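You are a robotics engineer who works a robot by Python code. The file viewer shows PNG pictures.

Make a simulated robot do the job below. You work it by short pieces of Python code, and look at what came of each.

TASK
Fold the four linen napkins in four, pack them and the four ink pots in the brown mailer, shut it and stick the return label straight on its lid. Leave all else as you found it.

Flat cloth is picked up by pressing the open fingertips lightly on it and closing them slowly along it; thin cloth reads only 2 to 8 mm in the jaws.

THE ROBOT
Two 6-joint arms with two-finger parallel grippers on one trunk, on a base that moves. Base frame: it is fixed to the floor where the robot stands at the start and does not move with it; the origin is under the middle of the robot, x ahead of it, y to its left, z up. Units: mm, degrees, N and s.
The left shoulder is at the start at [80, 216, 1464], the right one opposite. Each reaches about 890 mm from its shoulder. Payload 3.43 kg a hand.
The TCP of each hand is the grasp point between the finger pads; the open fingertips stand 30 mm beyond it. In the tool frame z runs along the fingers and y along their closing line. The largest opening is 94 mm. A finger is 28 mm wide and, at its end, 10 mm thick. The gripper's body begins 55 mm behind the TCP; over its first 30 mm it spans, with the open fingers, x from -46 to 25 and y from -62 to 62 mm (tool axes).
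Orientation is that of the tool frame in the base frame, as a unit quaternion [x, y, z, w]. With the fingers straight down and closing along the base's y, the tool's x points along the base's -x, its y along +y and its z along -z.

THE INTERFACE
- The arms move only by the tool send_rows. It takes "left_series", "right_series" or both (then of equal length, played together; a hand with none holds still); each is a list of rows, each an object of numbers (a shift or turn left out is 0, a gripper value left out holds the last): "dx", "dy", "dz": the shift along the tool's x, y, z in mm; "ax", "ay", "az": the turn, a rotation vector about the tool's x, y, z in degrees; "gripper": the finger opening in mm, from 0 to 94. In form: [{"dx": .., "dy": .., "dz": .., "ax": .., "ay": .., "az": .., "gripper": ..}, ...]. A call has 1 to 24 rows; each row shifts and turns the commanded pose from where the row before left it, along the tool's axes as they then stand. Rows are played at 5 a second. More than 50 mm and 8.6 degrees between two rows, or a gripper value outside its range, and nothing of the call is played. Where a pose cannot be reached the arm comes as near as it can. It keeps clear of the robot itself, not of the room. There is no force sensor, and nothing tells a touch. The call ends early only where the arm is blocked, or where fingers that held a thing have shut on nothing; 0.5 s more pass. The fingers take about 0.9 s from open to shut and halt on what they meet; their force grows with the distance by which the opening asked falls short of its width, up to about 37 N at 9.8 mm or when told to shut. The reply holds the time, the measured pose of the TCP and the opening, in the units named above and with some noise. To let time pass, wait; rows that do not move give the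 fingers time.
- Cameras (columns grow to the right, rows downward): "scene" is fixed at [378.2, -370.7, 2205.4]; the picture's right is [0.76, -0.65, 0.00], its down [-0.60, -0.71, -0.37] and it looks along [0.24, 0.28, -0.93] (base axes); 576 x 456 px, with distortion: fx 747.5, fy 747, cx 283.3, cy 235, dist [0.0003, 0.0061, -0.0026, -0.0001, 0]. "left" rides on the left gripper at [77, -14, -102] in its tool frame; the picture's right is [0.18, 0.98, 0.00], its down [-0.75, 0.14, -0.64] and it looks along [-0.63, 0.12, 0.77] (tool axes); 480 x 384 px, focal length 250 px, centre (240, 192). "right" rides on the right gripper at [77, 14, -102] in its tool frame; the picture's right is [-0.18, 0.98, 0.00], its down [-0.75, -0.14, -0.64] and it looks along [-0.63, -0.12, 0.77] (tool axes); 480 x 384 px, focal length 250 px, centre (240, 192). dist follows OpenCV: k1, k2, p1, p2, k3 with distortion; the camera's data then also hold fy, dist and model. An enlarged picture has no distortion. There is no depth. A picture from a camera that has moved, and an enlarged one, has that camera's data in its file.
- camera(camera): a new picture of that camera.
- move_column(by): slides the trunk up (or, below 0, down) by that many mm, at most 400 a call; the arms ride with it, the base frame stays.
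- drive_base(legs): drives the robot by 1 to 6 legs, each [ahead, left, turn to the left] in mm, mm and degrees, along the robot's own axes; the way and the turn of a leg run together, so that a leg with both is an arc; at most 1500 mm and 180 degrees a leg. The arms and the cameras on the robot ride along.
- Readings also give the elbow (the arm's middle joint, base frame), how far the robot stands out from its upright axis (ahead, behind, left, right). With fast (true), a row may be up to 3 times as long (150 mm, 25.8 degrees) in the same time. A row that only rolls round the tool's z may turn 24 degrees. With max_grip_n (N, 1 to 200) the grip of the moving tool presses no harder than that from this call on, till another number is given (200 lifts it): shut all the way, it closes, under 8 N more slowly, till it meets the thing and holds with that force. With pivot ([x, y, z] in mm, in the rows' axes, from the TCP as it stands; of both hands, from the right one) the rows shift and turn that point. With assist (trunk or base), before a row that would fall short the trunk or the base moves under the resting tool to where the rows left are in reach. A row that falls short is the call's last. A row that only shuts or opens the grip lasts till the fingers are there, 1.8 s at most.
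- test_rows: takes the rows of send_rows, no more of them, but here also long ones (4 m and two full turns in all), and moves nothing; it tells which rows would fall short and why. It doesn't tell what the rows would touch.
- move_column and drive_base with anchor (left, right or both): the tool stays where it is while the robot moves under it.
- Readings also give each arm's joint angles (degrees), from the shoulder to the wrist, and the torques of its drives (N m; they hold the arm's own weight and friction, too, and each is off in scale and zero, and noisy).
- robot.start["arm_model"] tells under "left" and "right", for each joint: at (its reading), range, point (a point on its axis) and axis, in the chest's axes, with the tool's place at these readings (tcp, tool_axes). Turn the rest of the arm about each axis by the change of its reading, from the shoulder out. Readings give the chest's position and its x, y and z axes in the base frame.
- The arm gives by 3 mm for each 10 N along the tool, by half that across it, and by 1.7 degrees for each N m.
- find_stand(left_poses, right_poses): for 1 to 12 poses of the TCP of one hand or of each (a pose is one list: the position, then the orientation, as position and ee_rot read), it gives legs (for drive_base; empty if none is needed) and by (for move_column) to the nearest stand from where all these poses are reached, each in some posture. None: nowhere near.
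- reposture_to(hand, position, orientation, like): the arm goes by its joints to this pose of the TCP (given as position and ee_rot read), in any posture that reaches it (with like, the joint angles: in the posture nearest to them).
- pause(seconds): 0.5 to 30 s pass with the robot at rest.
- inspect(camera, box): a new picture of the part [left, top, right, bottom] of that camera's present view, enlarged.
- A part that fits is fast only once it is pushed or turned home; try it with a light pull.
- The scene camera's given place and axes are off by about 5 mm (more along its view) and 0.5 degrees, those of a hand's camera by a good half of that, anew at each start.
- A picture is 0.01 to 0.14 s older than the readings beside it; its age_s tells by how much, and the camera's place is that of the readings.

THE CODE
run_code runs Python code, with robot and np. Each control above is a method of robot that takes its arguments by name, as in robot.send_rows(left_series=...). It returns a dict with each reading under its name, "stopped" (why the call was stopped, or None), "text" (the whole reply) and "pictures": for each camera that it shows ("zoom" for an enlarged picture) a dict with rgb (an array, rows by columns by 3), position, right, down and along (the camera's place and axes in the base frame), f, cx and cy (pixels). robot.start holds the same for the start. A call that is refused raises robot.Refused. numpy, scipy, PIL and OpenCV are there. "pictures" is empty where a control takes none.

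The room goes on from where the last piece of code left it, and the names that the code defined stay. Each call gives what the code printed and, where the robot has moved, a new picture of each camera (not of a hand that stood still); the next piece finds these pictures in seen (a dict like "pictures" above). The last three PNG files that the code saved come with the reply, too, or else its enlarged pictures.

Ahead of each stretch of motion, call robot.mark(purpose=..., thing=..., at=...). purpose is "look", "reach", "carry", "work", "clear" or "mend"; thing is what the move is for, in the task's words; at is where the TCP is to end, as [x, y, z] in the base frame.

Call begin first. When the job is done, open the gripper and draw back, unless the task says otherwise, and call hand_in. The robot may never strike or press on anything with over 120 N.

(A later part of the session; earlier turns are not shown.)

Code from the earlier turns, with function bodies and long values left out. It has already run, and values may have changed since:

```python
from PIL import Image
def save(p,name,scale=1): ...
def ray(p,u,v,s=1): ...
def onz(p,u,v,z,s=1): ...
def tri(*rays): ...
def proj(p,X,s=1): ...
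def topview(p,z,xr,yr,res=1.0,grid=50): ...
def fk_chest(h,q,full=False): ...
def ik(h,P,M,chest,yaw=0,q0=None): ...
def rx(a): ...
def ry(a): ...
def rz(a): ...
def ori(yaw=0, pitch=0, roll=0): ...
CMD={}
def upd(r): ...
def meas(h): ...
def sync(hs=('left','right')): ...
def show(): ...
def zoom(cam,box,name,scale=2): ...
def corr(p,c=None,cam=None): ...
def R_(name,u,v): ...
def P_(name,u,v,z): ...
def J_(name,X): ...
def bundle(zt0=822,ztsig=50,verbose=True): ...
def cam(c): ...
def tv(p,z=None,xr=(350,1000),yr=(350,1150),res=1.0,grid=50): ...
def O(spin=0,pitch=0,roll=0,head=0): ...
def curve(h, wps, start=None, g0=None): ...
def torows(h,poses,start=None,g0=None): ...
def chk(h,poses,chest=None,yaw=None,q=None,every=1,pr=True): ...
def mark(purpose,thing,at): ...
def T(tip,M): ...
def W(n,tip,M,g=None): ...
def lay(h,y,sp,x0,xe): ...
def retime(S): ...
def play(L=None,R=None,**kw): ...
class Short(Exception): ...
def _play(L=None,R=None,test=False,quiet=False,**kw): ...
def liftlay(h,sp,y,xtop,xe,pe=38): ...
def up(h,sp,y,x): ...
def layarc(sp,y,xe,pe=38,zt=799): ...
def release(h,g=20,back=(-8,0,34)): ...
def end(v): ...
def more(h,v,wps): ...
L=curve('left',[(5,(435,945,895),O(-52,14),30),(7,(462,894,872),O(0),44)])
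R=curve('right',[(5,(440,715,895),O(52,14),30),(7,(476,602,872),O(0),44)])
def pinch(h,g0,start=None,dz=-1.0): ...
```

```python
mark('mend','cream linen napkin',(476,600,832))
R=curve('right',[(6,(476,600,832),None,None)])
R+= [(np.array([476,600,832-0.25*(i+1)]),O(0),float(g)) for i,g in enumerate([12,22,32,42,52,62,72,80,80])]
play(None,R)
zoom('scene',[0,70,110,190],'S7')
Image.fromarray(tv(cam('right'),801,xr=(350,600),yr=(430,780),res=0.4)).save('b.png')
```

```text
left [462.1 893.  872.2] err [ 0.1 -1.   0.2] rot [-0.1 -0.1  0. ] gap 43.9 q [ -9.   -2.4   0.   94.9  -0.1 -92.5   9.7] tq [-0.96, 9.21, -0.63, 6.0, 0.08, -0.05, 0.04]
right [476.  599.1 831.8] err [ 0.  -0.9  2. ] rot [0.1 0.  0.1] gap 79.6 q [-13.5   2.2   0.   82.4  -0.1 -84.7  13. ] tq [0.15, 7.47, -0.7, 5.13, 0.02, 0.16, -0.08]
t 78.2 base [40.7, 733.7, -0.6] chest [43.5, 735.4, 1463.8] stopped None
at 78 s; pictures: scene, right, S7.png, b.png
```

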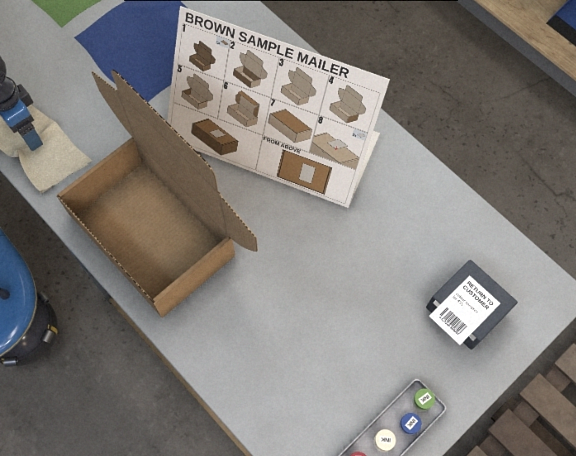

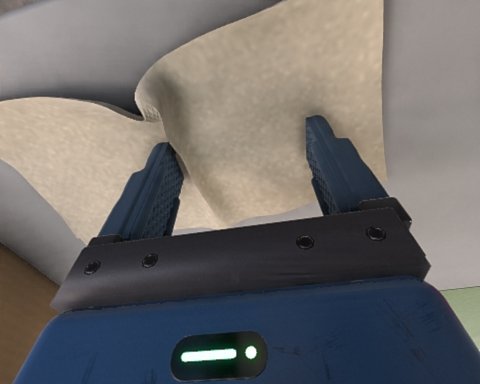

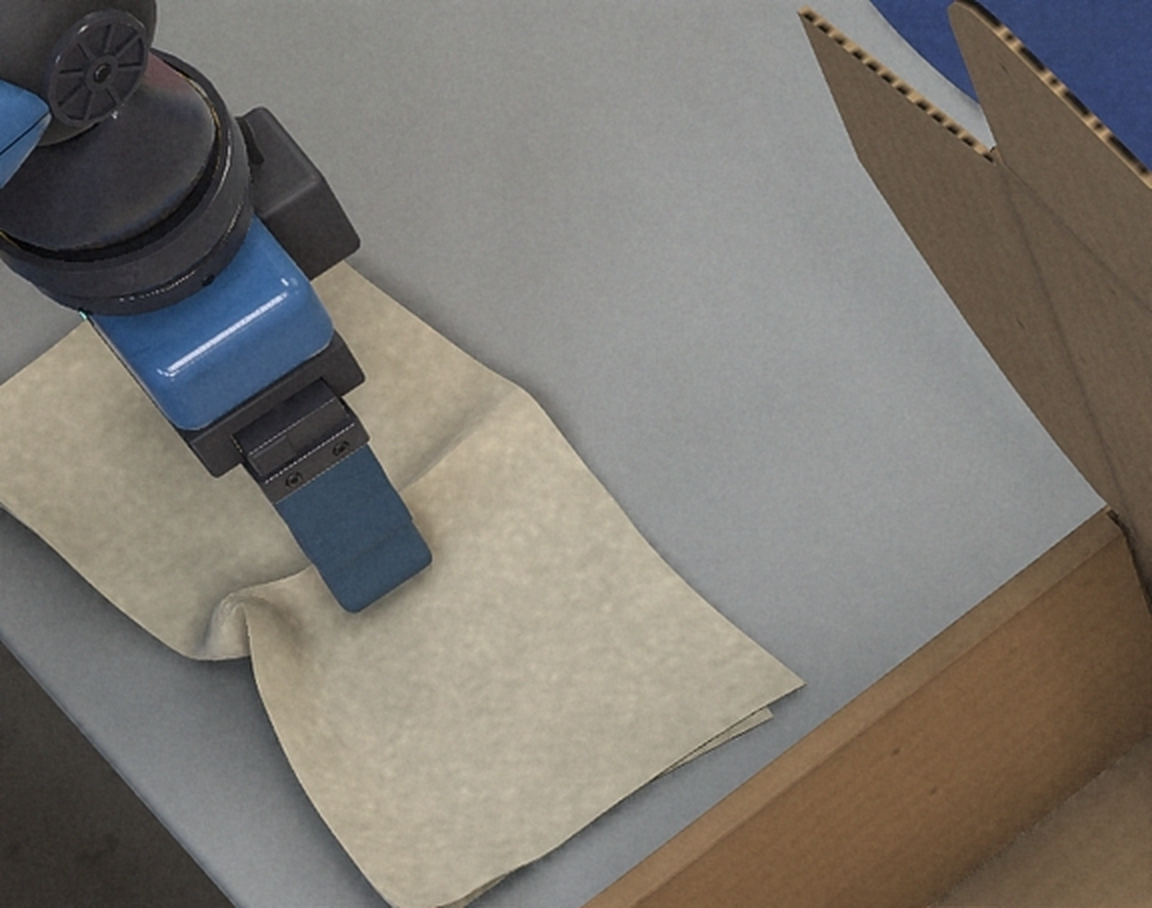

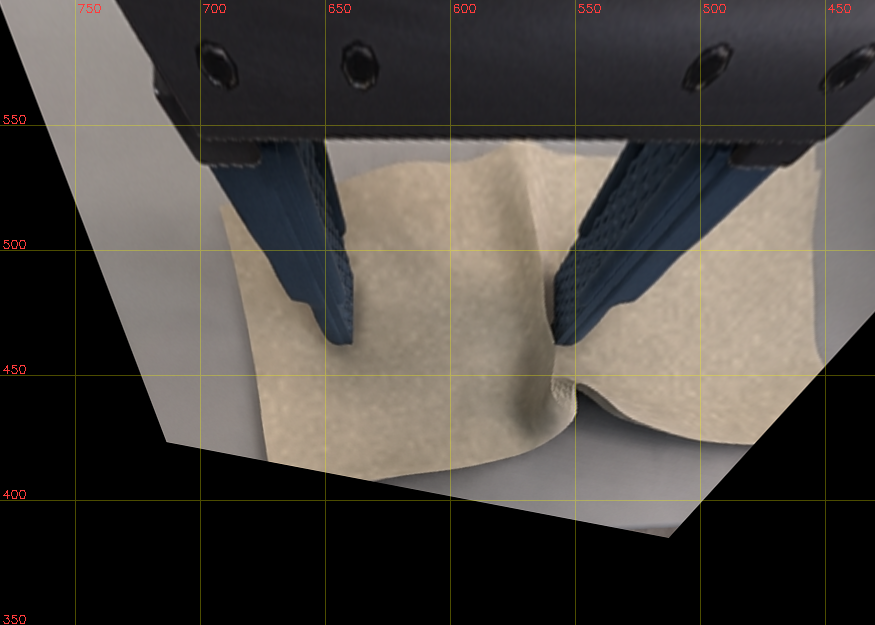

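```python
mark('mend','cream linen napkin',(478,567,832))
play(None,curve('right',[(2,(476,598,858),None,None),(3,(478,569,858),None,84),(3,(478,567,838),None,None),(2,(478,567,828),None,None)]))
mark('work','cream linen napkin',(478,567,832))
play(None,pinch('right',84))
zoom('scene',[0,80,110,200],'S7');zoom('right',[120,0,360,192],'R6')
```

```text
left [461.5 893.1 872.4] err [-0.5 -0.9  0.4] rot [-0.1 -0.1  0. ] gap 43.9 q [ -9.   -2.4   0.   94.9  -0.1 -92.4   9.7] tq [-0.48, 9.41, -0.52, 5.85, 0.13, -0.09, 0.04]
right [478.  566.1 831.5] err [ 0.  -0.9  3.5] rot [ 0.  -0.2  0.1] gap 83.6 q [ -8.2   1.6   0.   83.    0.  -84.4   7.6] tq [-0.17, 6.67, -0.65, 3.64, 0.11, 0.27, -0.08]
t 80.6 base [40.7, 733.7, -0.6] chest [42.5, 735.6, 1464.0] stopped None
left [461.6 893.2 872.5] err [-0.4 -0.8  0.5] rot [-0.1 -0.1  0. ] gap 43.9 q [ -9.   -2.4   0.   94.9  -0.1 -92.5   9.7] tq [-1.31, 8.93, -0.19, 5.66, 0.21, -0.03, -0.07]
right [479.1 566.6 831.5] err [ 1.1 -0.4  4.5] rot [-0.1 -0.3  0.1] gap 9.5 q [ -8.2   1.8   0.   82.8   0.1 -84.4   7.6] tq [-0.47, 4.52, -0.63, 2.27, 0.23, 0.21, -0.07]
t 102.8 base [40.7, 733.7, -0.6] chest [42.5, 735.6, 1463.8] stopped None
at 103 s; pictures: scene, right, S7.png, R6.png
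```

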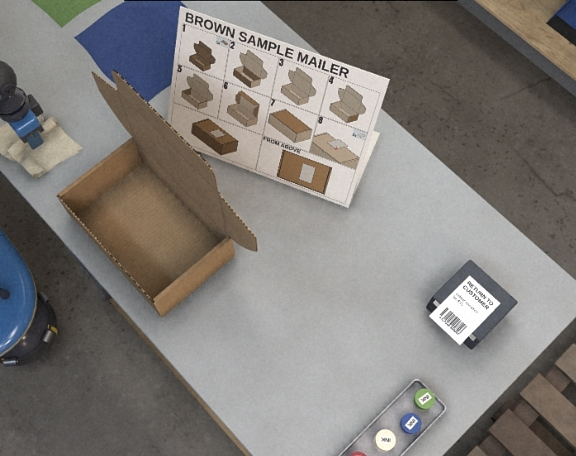

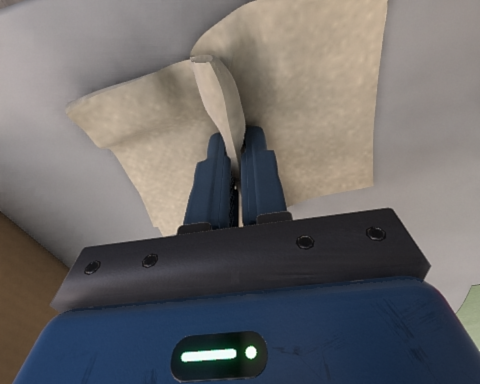

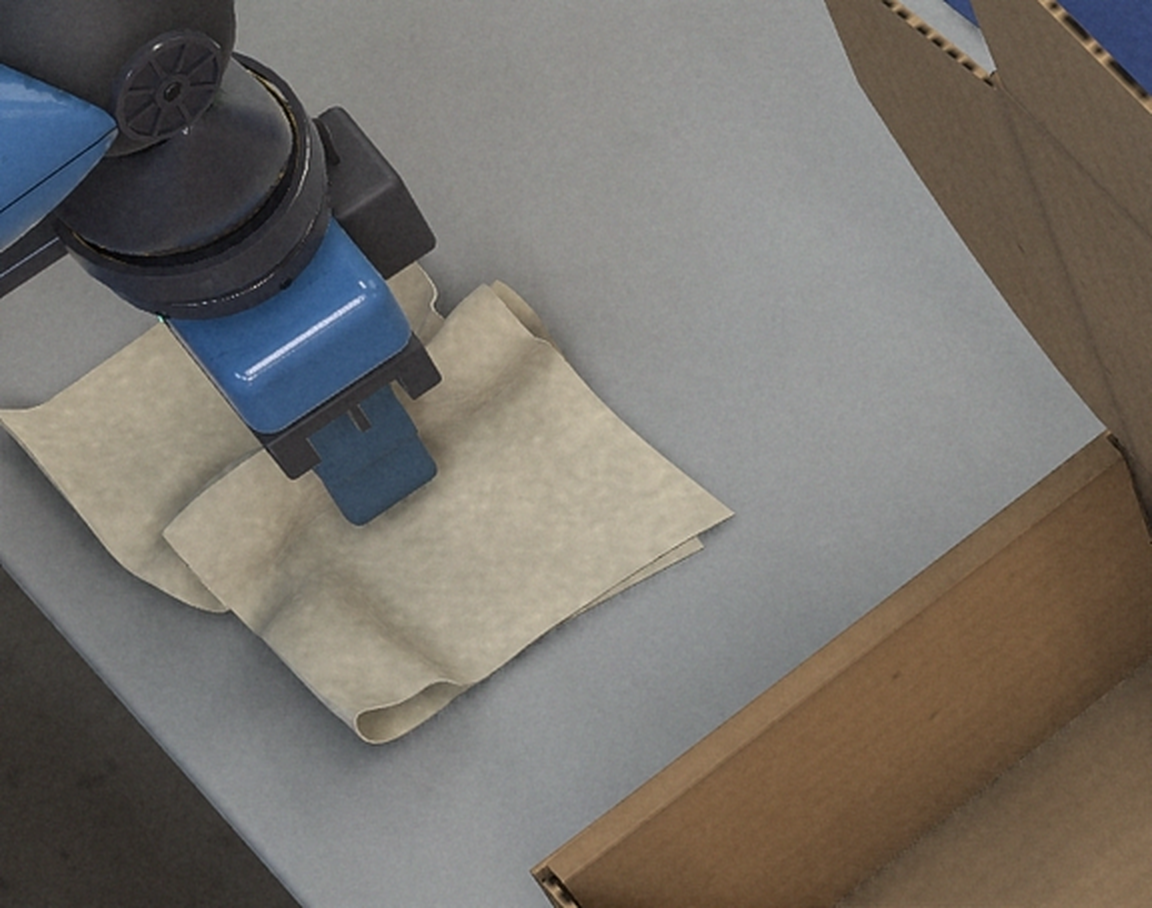

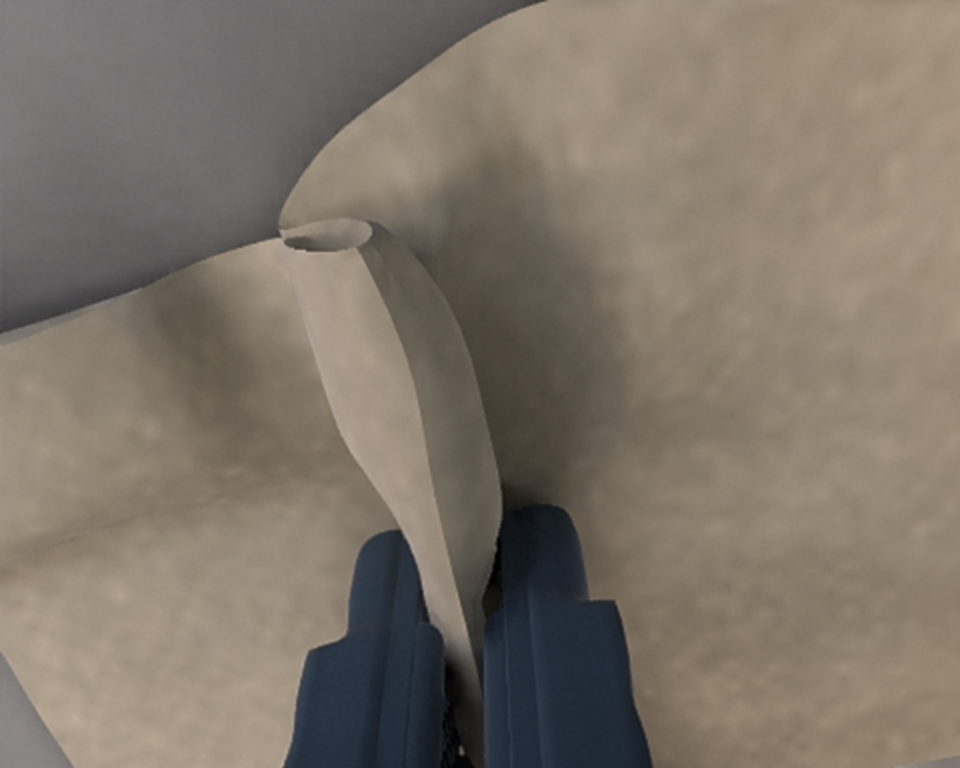

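```python
mark('work','cream linen napkin',(478,567,945))
play(None,curve('right',[(8,(478,567,945),None,None)]))
zoom('scene',[0,70,110,190],'S7');zoom('right',[120,0,360,192],'R6')
```

```text
left [462.3 893.  872.2] err [ 0.3 -1.   0.2] rot [-0.1 -0.   0. ] gap 43.9 q [ -9.   -2.4   0.   95.   -0.1 -92.5   9.7] tq [-1.23, 8.86, -0.59, 5.67, 0.07, -0.11, 0.01]
right [477.4 566.  945.1] err [-0.6 -1.   0.1] rot [-0.1 -0.1  0.1] gap 9.4 q [  -8.2    0.9    0.   104.4    0.1 -105.2    7.6] tq [-0.24, 8.57, -0.74, 5.68, -0.01, 0.04, -0.05]
t 104.9 base [40.7, 733.7, -0.6] chest [43.9, 735.3, 1463.8] stopped None
at 107 s; pictures: scene, right, S7.png, R6.png
```

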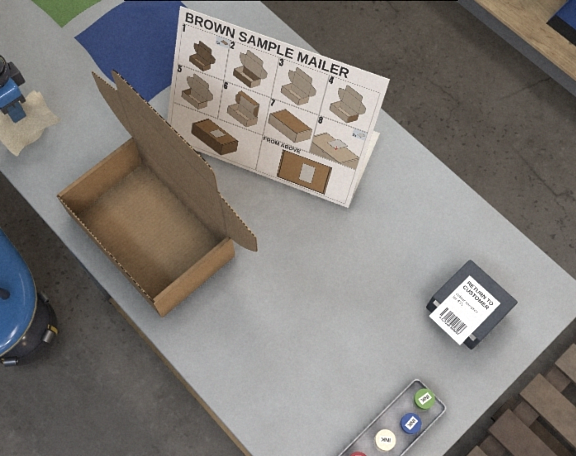

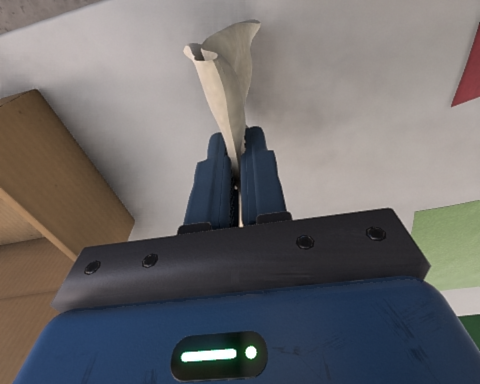

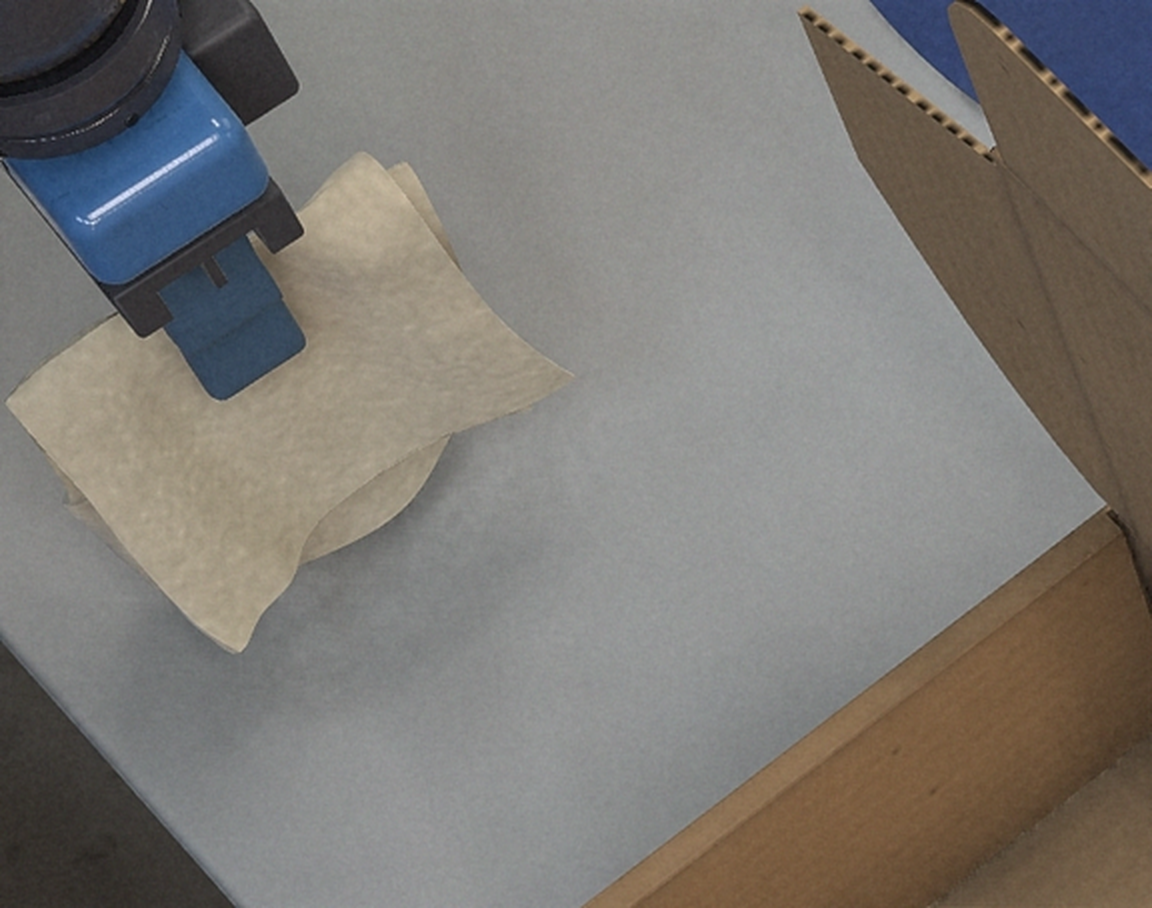

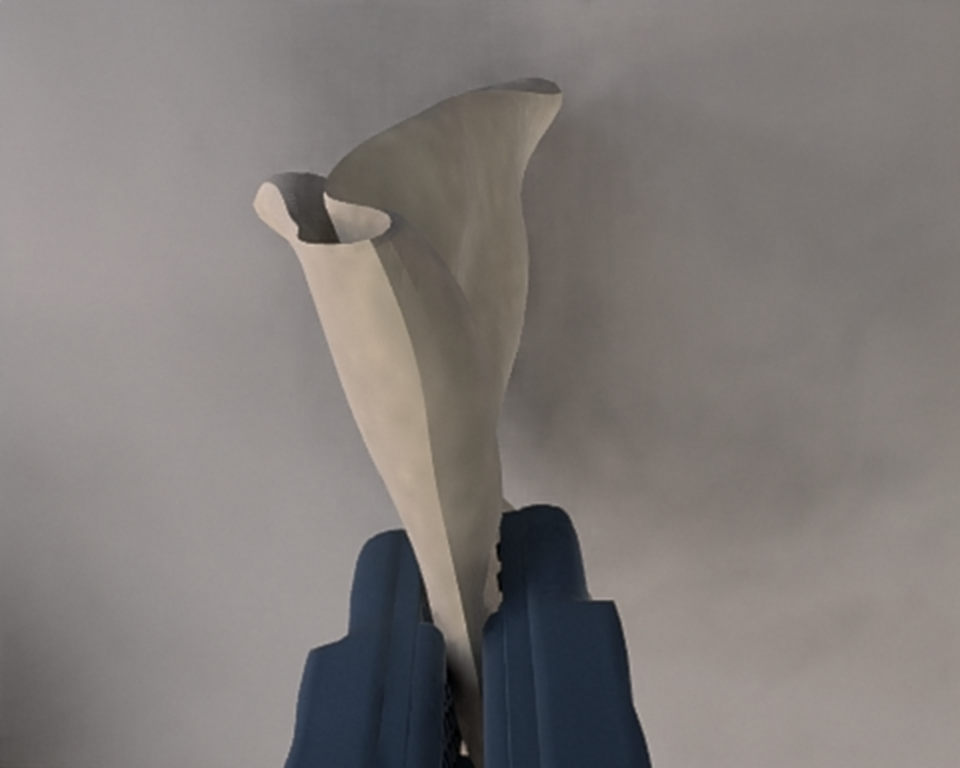

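```python
print(*tri(R_('R6',258,198),R_('S7',238,652)));print(*tri(R_('R6',330,244),R_('S7',7,402)))
ed=[P_('R1',0,228,799),P_('R1',860,0,799),P_('R0',88,260,799),P_('R0',755,113,799),P_('R2',0,207,799),P_('R2',790,0,799),P_('S5',290,485,799),P_('S5',660,905,799)]
print(np.array(ed))
def can(h,P,M,dbase=(0,0,0)):
    P=np.array(P,float)-np.array(dbase)
    c=curve(h,[(6,P,M,None)])
    t=robot.test_rows(**{h+'_series':torows(h,c)})['text']
    return 'ok' if 'every row' in t else t[:150]
for y in(515,580,650,700):
    for p in(40,55): M=O(90,p);print('R',y,p,can('right',T((390-(y-480)*.045+5,y,818),M),M))
for y in(950,880,810,760):
    for p in(40,55): M=O(-90,p);print('L',y,p,can('left',T((390-(y-480)*.045+5,y,818),M),M))
```

```text
[430.  534.2 838.7] [0. 0.]
[419.7 562.8 945.7] [0.1 0.1]
[[ 396.2  336.9  799. ]
 [ 385.   570.4  799. ]
 [ 436.8 -471.7  799. ]
 [ 426.9 -289.1  799. ]
 [ 412.    41.2  799. ]
 [ 397.4  357.7  799. ]
 [ 394.3  379.8  799. ]
 [ 407.7  113.9  799. ]]
R 515 40 ok
R 515 55 ok
R 580 40 ok
R 580 55 ok
R 650 40 ok
R 650 55 ok
R 700 40 ok
R 700 55 right hand would fall short: row 6 (row 6: the arm would meet the robot's body; short by 25.0 mm and 13.0 degrees; no clear posture reaches the last p
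L 950 40 ok
L 950 55 ok
L 880 40 ok
L 880 55 ok
L 810 40 ok
L 810 55 left hand would fall short: row 6 (row 6: the arm would meet the robot's body; short by 9.0 mm and 6.0 degrees; no clear posture reaches the last pose
L 760 40 ok
L 760 55 left hand would fall short: row 6 (row 6: the arm would meet the robot's body; short by 27.0 mm and 16.0 degrees; no clear posture reaches the last po
at 107 s; pictures: scene
```

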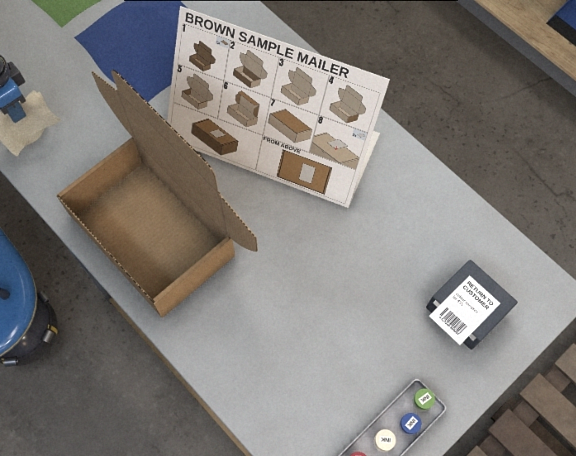

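```python
def XE(y): return 412.8-0.049*y
def park(h,sp,y,hang=76,n0=10):
    xe=XE(y)+3;H=2.8
    return curve(h,[W(n0,(xe+hang+35,y+5,799+hang+28),O(sp,10,head=H)),W(3,(xe+hang-5,y+3,799+hang-8),O(sp,22,head=H)),W(3,(xe+28,y+1,799+hang*0.55),O(sp,39,head=H)),W(3,(xe,y,813),O(sp,55,head=H))])
R=park('right',90,500)
play(None,R,test=True)
mark('carry','cream linen napkin',R[-1][0])
play(None,R)
zoom('scene',[0,110,100,220],'S7')
```

```text
right ik err max 1.2 at 20 min [  -7.2  -33.9   93.2   -2.1 -104.5 -172. ] max [ 18.6   1.2 109.5  69.9 -18.9  -1.5] end [  18.6  -33.9   93.2   69.9  -18.9 -172. ]
21 rows: right hand would fall short: row 21 (row 21: the arm would meet the robot's body; short by 15.0 mm and 5.0 degrees; no clear posture reaches the last pose from here; it does with the base 100.0 mm ahead and 0.0 to the left; it does with the tool turned by [-6.0, -11.0, -9.0] degrees about the base axes; with assist the robot looks for a place from which the rows are in reach)
Traceback (most recent call last):
  File "code40", line 9, in <module>
    play(None,R)
    ~~~~^^^^^^^^
  File "code22", line 19, in play
    return _play(S.get('left'),S.get('right'),**kw)
  File "code24", line 15, in _play
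    if 'every row is in reach' not in t: raise Short('not sent (rows %d-%d): '%(a,b)+t)
                                         ^^^^^^^^^^^^^^^^^^^^^^^^^^^^^^^^^^^^^^^^^^^^^^
Short: not sent (rows 0-21): right hand would fall short: row 21 (row 21: the arm would meet the robot's body; short by 15.0 mm and 5.0 degrees; no clear posture reaches the last pose from here; it does with the base 100.0 mm ahead and 0.0 to the left; it does with the tool turned by [-6.0, -11.0, -9.0] degrees about the base axes; with assist the robot looks for a place from which the rows are in reach)
at 107 s; pictures: scene
```

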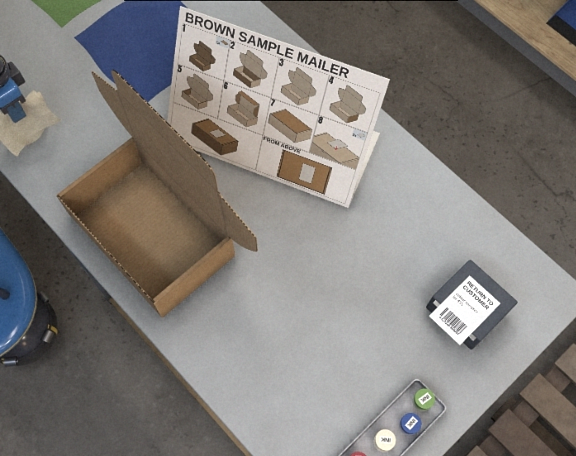

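```python
def park(h,sp,y,hang=76,n0=10,pe=45):
    xe=XE(y)+2;H=2.8
    return curve(h,[W(n0,(xe+hang+35,y+5,799+hang+28),O(sp,10,head=H)),W(3,(xe+hang-5,y+3,799+hang-8),O(sp,21,head=H)),W(3,(xe+28,y+1,799+hang*0.55),O(sp,34,head=H)),W(3,(xe,y,813),O(sp,pe,head=H))])
R=park('right',90,525)
R2=more('right',R,[(4,R[-1][0]+[-25,0,35],None,None)])
play(None,R2,test=True)
mark('carry','cream linen napkin',R[-1][0])
play(None,R)
zoom('scene',[0,110,100,220],'S7')
```

```text
right ik err max 0.0 at 24 min [  -7.8  -40.3  100.1   -2.3 -104.5 -100. ] max [  0.9   1.2 109.9   7.8 -21.1  -0.9] end [  0.9 -40.3 109.    7.5 -24.  -99.9]
25 rows: every row is in reach
left [462.2 893.  872.2] err [ 0.2 -1.   0.2] rot [-0.1 -0.1  0. ] gap 43.9 q [ -9.   -2.4   0.   94.9  -0.1 -92.5   9.7] tq [-1.02, 8.85, -0.75, 5.58, 0.08, -0.11, -0.03]
right [367.5 522.6 833.7] err [-0.4 -1.4 -0.5] rot [-0.2 -0.2 -0. ] gap 6.6 q [   1.3  -34.1    0.    99.9    9.8  -21.5 -102.6] tq [-0.31, -1.98, -0.69, 5.81, 0.09, 1.02, -0.12]
t 111.2 base [40.7, 733.7, -0.6] chest [43.7, 735.2, 1463.8] stopped None
at 111 s; pictures: scene, right, S7.png
```

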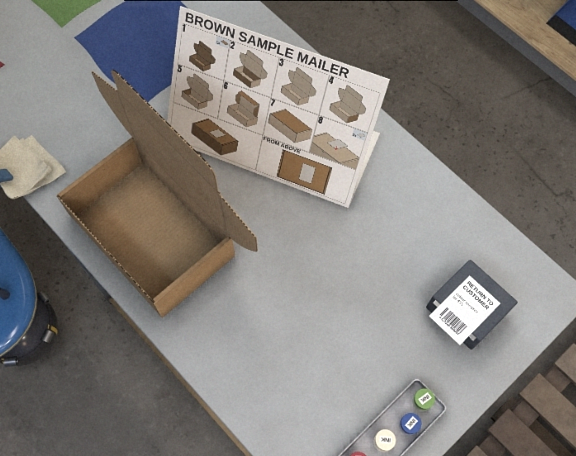

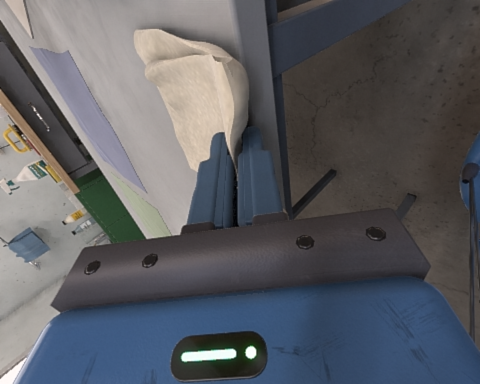

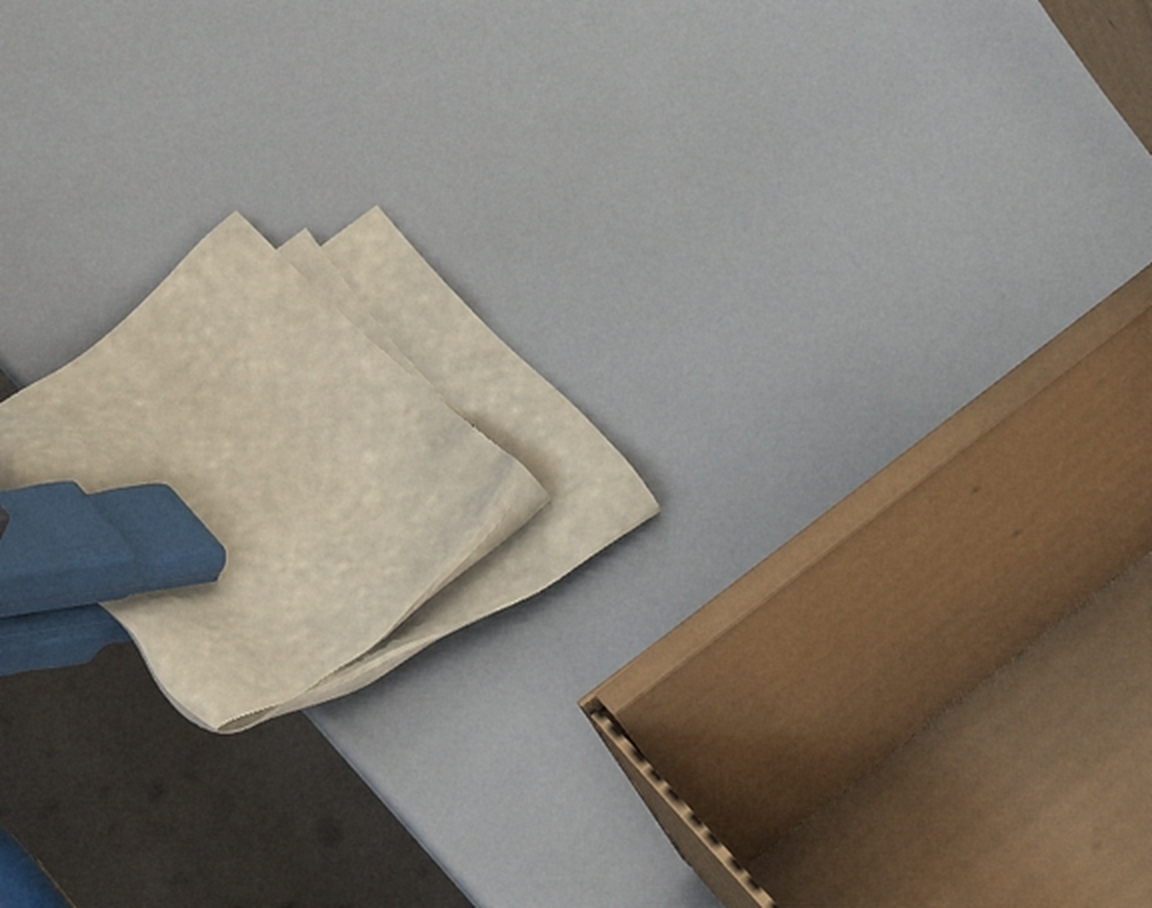

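```python
for n,uv,z in [('top',(236,210),803),('2nd',(305,229),802),('3rd',(377,206),801),('top crease corner',(549,497),812),('bottom crease corner',(660,510),802),('centre',(220,728),830)]: print(n,P_('S7',*uv,z))
zoom('right',[110,10,290,190],'R6')
```

```text
top [453.8 604.2 803. ]
2nd [464.5 588.6 802. ]
3rd [482.6 583.  801. ]
top crease corner [469.3 476.7 812. ]
bottom crease corner [489.5 461.5 802. ]
centre [370.9 464.5 830. ]
at 111 s; pictures: R6.png
```

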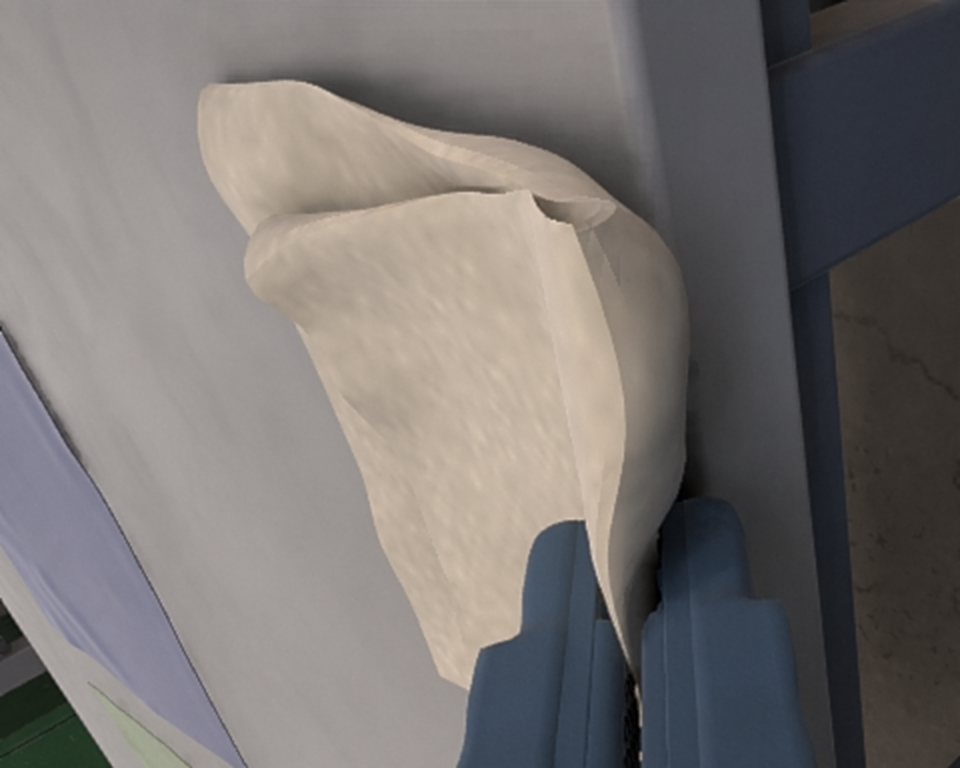

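```python
xe=XE(525)+2;H=2.8
R=curve('right',[W(3,(xe+35,526,850),O(90,28,head=H)),W(4,(xe+84,528,912),O(90,3,head=H)),(2,None,None,None)])
mark('mend','cream linen napkin',R[-1][0])
play(None,R)
zoom('scene',[0,90,100,200],'S7');zoom('right',[140,0,340,160],'R6')
```

```text
left [462.  893.  872.2] err [ 0.  -1.   0.2] rot [-0.1 -0.1  0. ] gap 43.9 q [ -9.   -2.4   0.   94.9  -0.1 -92.5   9.7] tq [-0.6, 9.44, -0.64, 5.86, 0.1, 0.0, -0.02]
right [470.6 526.3 941.9] err [-0.9 -1.6 -0.1] rot [0.1 0.2 0.1] gap 6.6 q [  -2.    -2.3    0.   107.3   -0.1 -101.9  -91.5] tq [-0.02, 6.77, -0.67, 6.02, 0.02, 0.23, -0.09]
t 113.3 base [40.7, 733.7, -0.6] chest [43.4, 735.2, 1463.8] stopped None
at 115 s; pictures: scene, right, S7.png, R6.png
```

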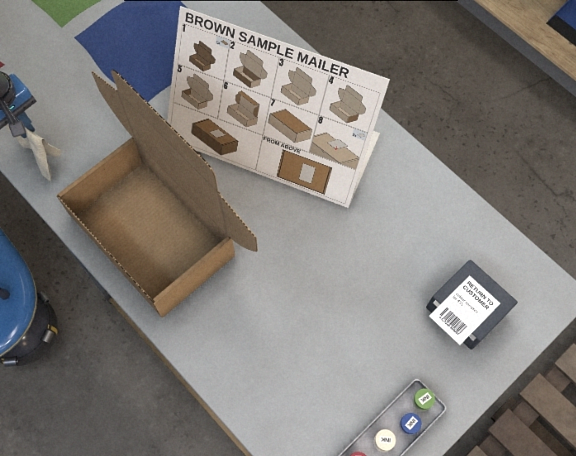

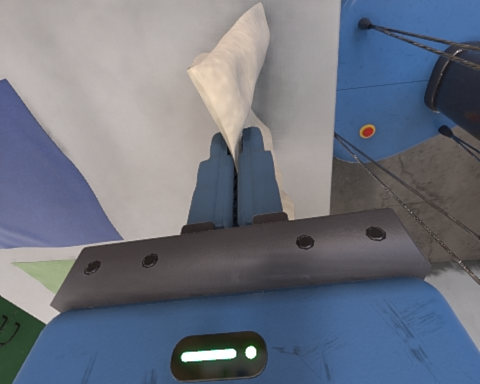

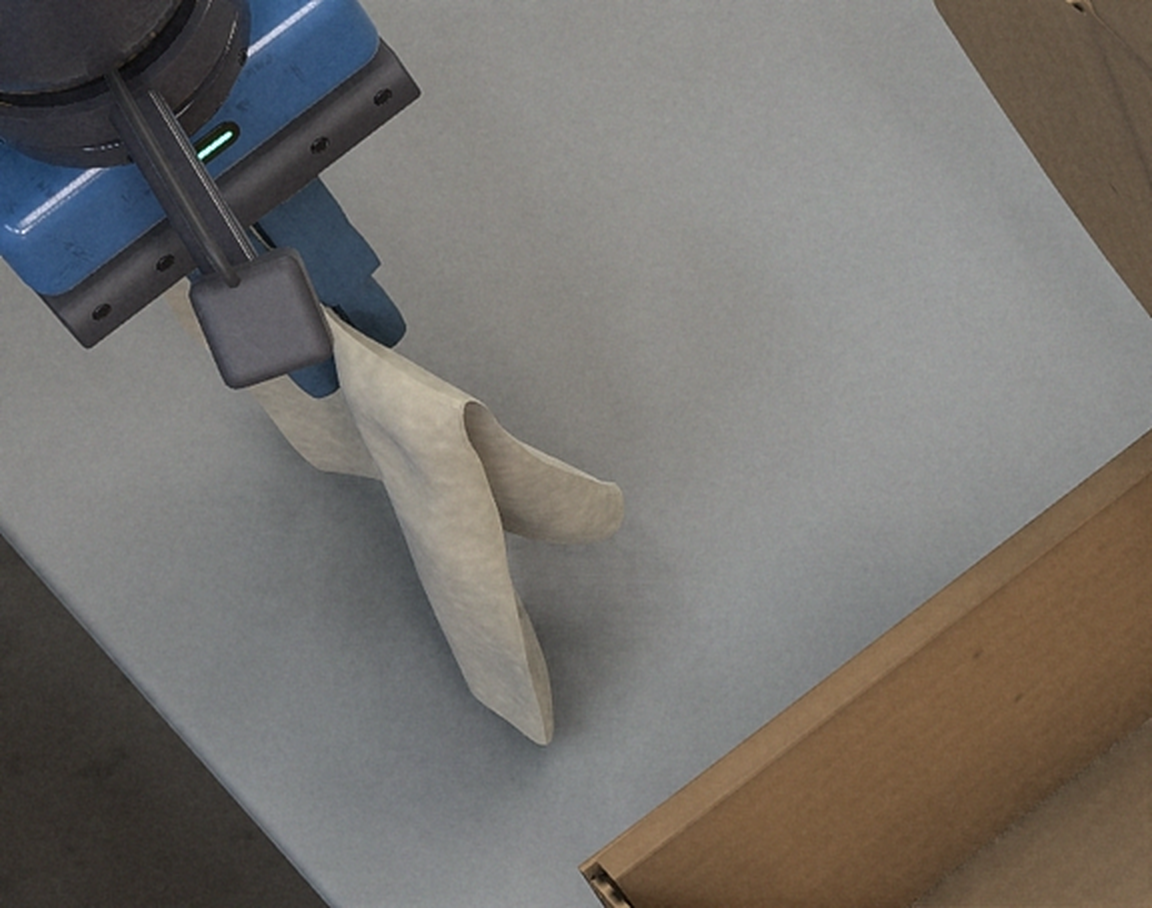

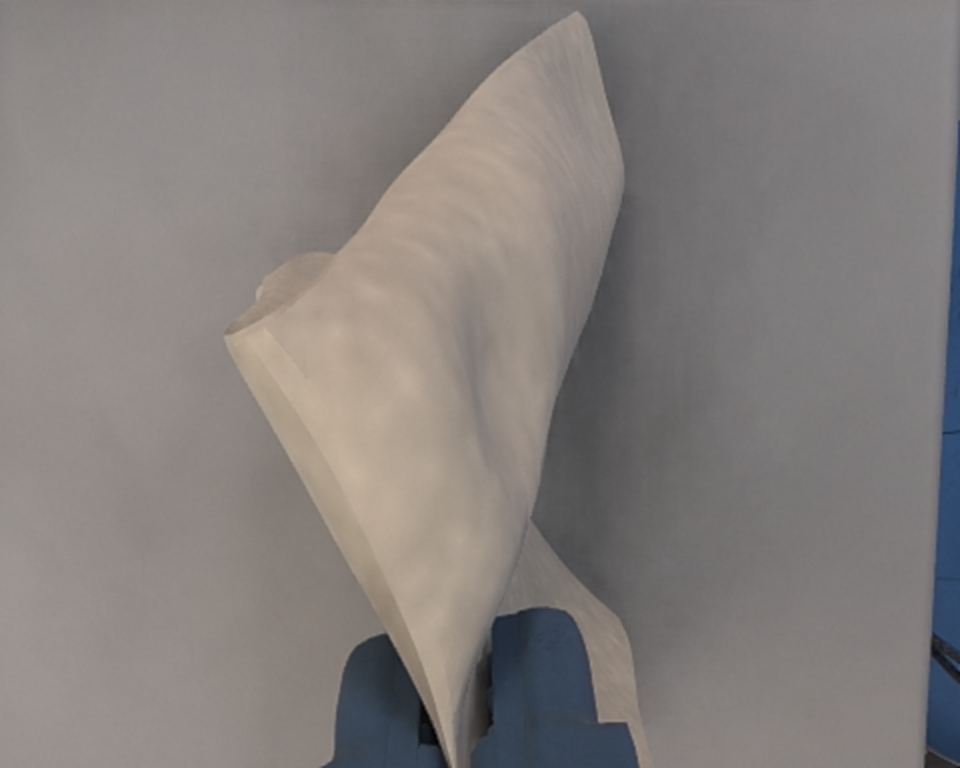

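```python
R=curve('right',[W(3,(xe+70,527,893),O(90,8,head=H)),W(3,(xe+47,526,868),O(90,19,head=H)),W(3,(xe+20,525,838),O(90,33,head=H)),W(3,(xe,525,813),O(90,45,head=H))])
mark('mend','cream linen napkin',R[-1][0])
play(None,R)
zoom('scene',[0,110,100,220],'S7');zoom('right',[110,10,290,190],'R6')
```

```text
left [462.2 893.1 872.2] err [ 0.2 -0.9  0.2] rot [-0.1 -0.1  0. ] gap 43.9 q [ -9.   -2.4   0.   94.9  -0.1 -92.5   9.7] tq [-0.71, 9.05, -0.38, 5.91, 0.11, -0.1, 0.08]
right [367.4 522.7 834.2] err [-0.5 -1.3 -0. ] rot [ 0.3 -0.1 -0.1] gap 6.5 q [   1.2  -34.2    0.    99.8    9.4  -20.8 -102.1] tq [-0.12, -2.7, -0.72, 5.83, 0.17, 1.05, -0.16]
t 117.5 base [40.7, 733.7, -0.6] chest [43.7, 735.4, 1463.8] stopped None
at 118 s; pictures: scene, right, S7.png, R6.png
```

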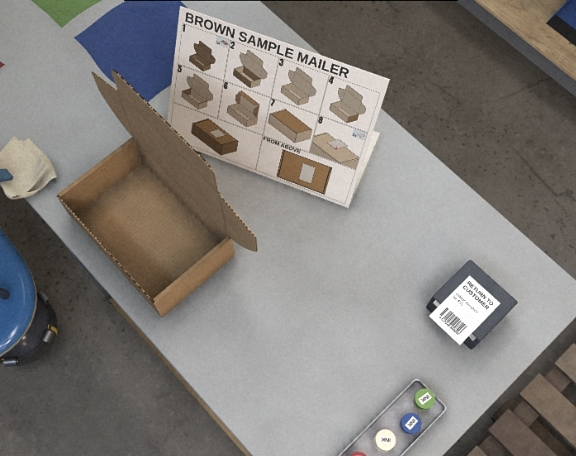

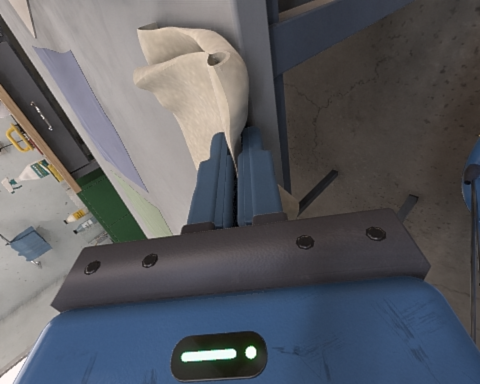

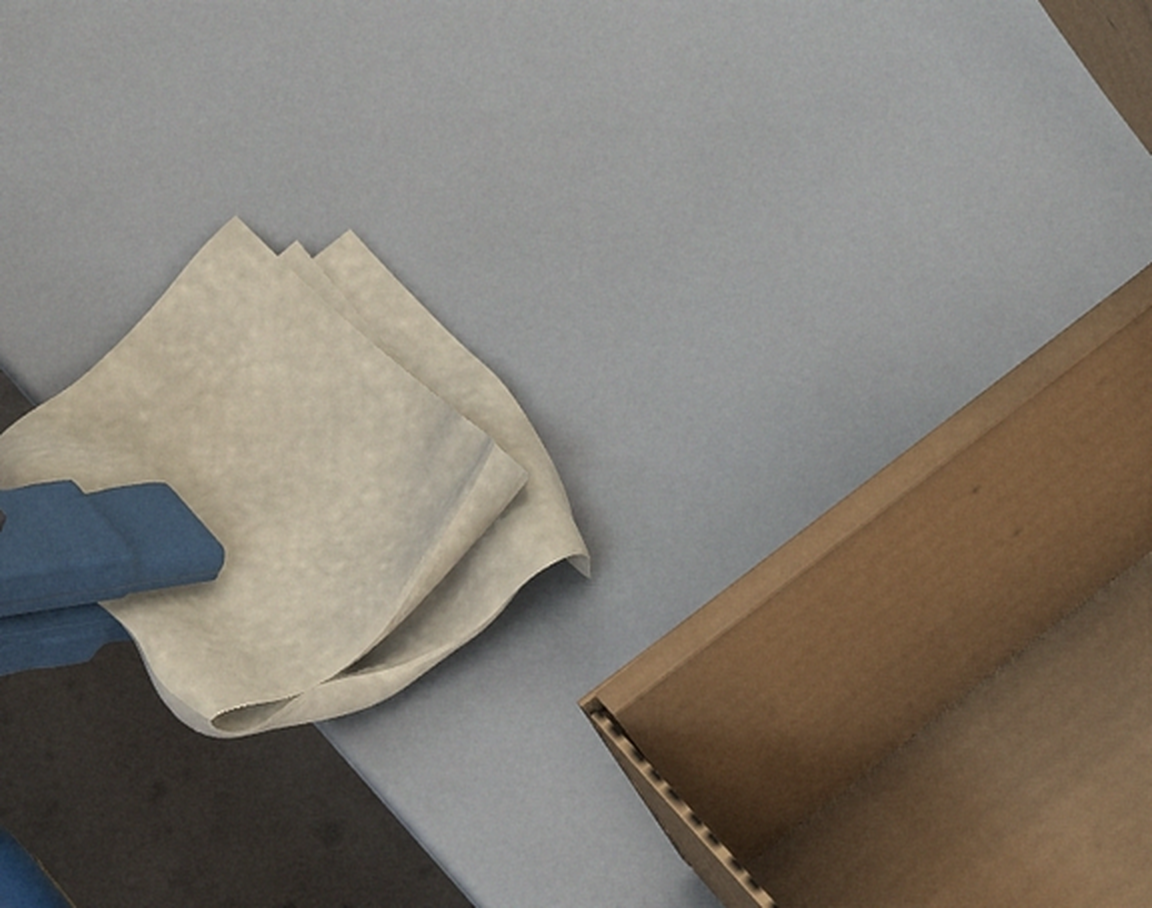

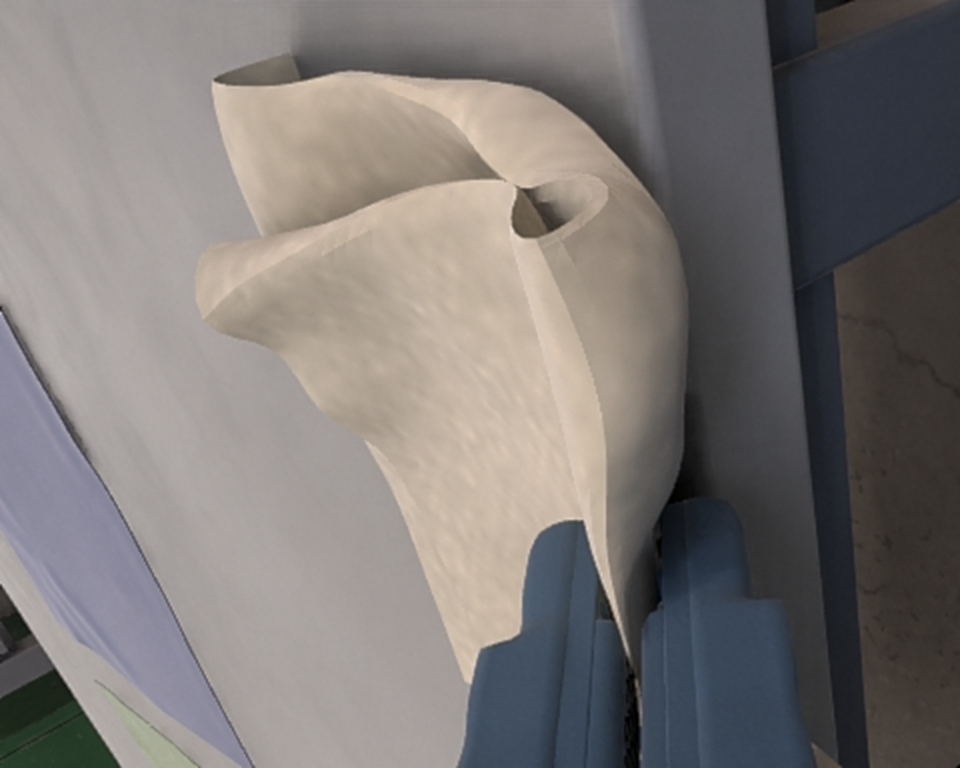

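```python
zoom('right',[230,140,350,236],'R6');zoom('scene',[0,140,50,200],'S8')
save(cam('left'),'l.png',2)
```

```text
at 118 s; pictures: R6.png, S8.png, l.png
```

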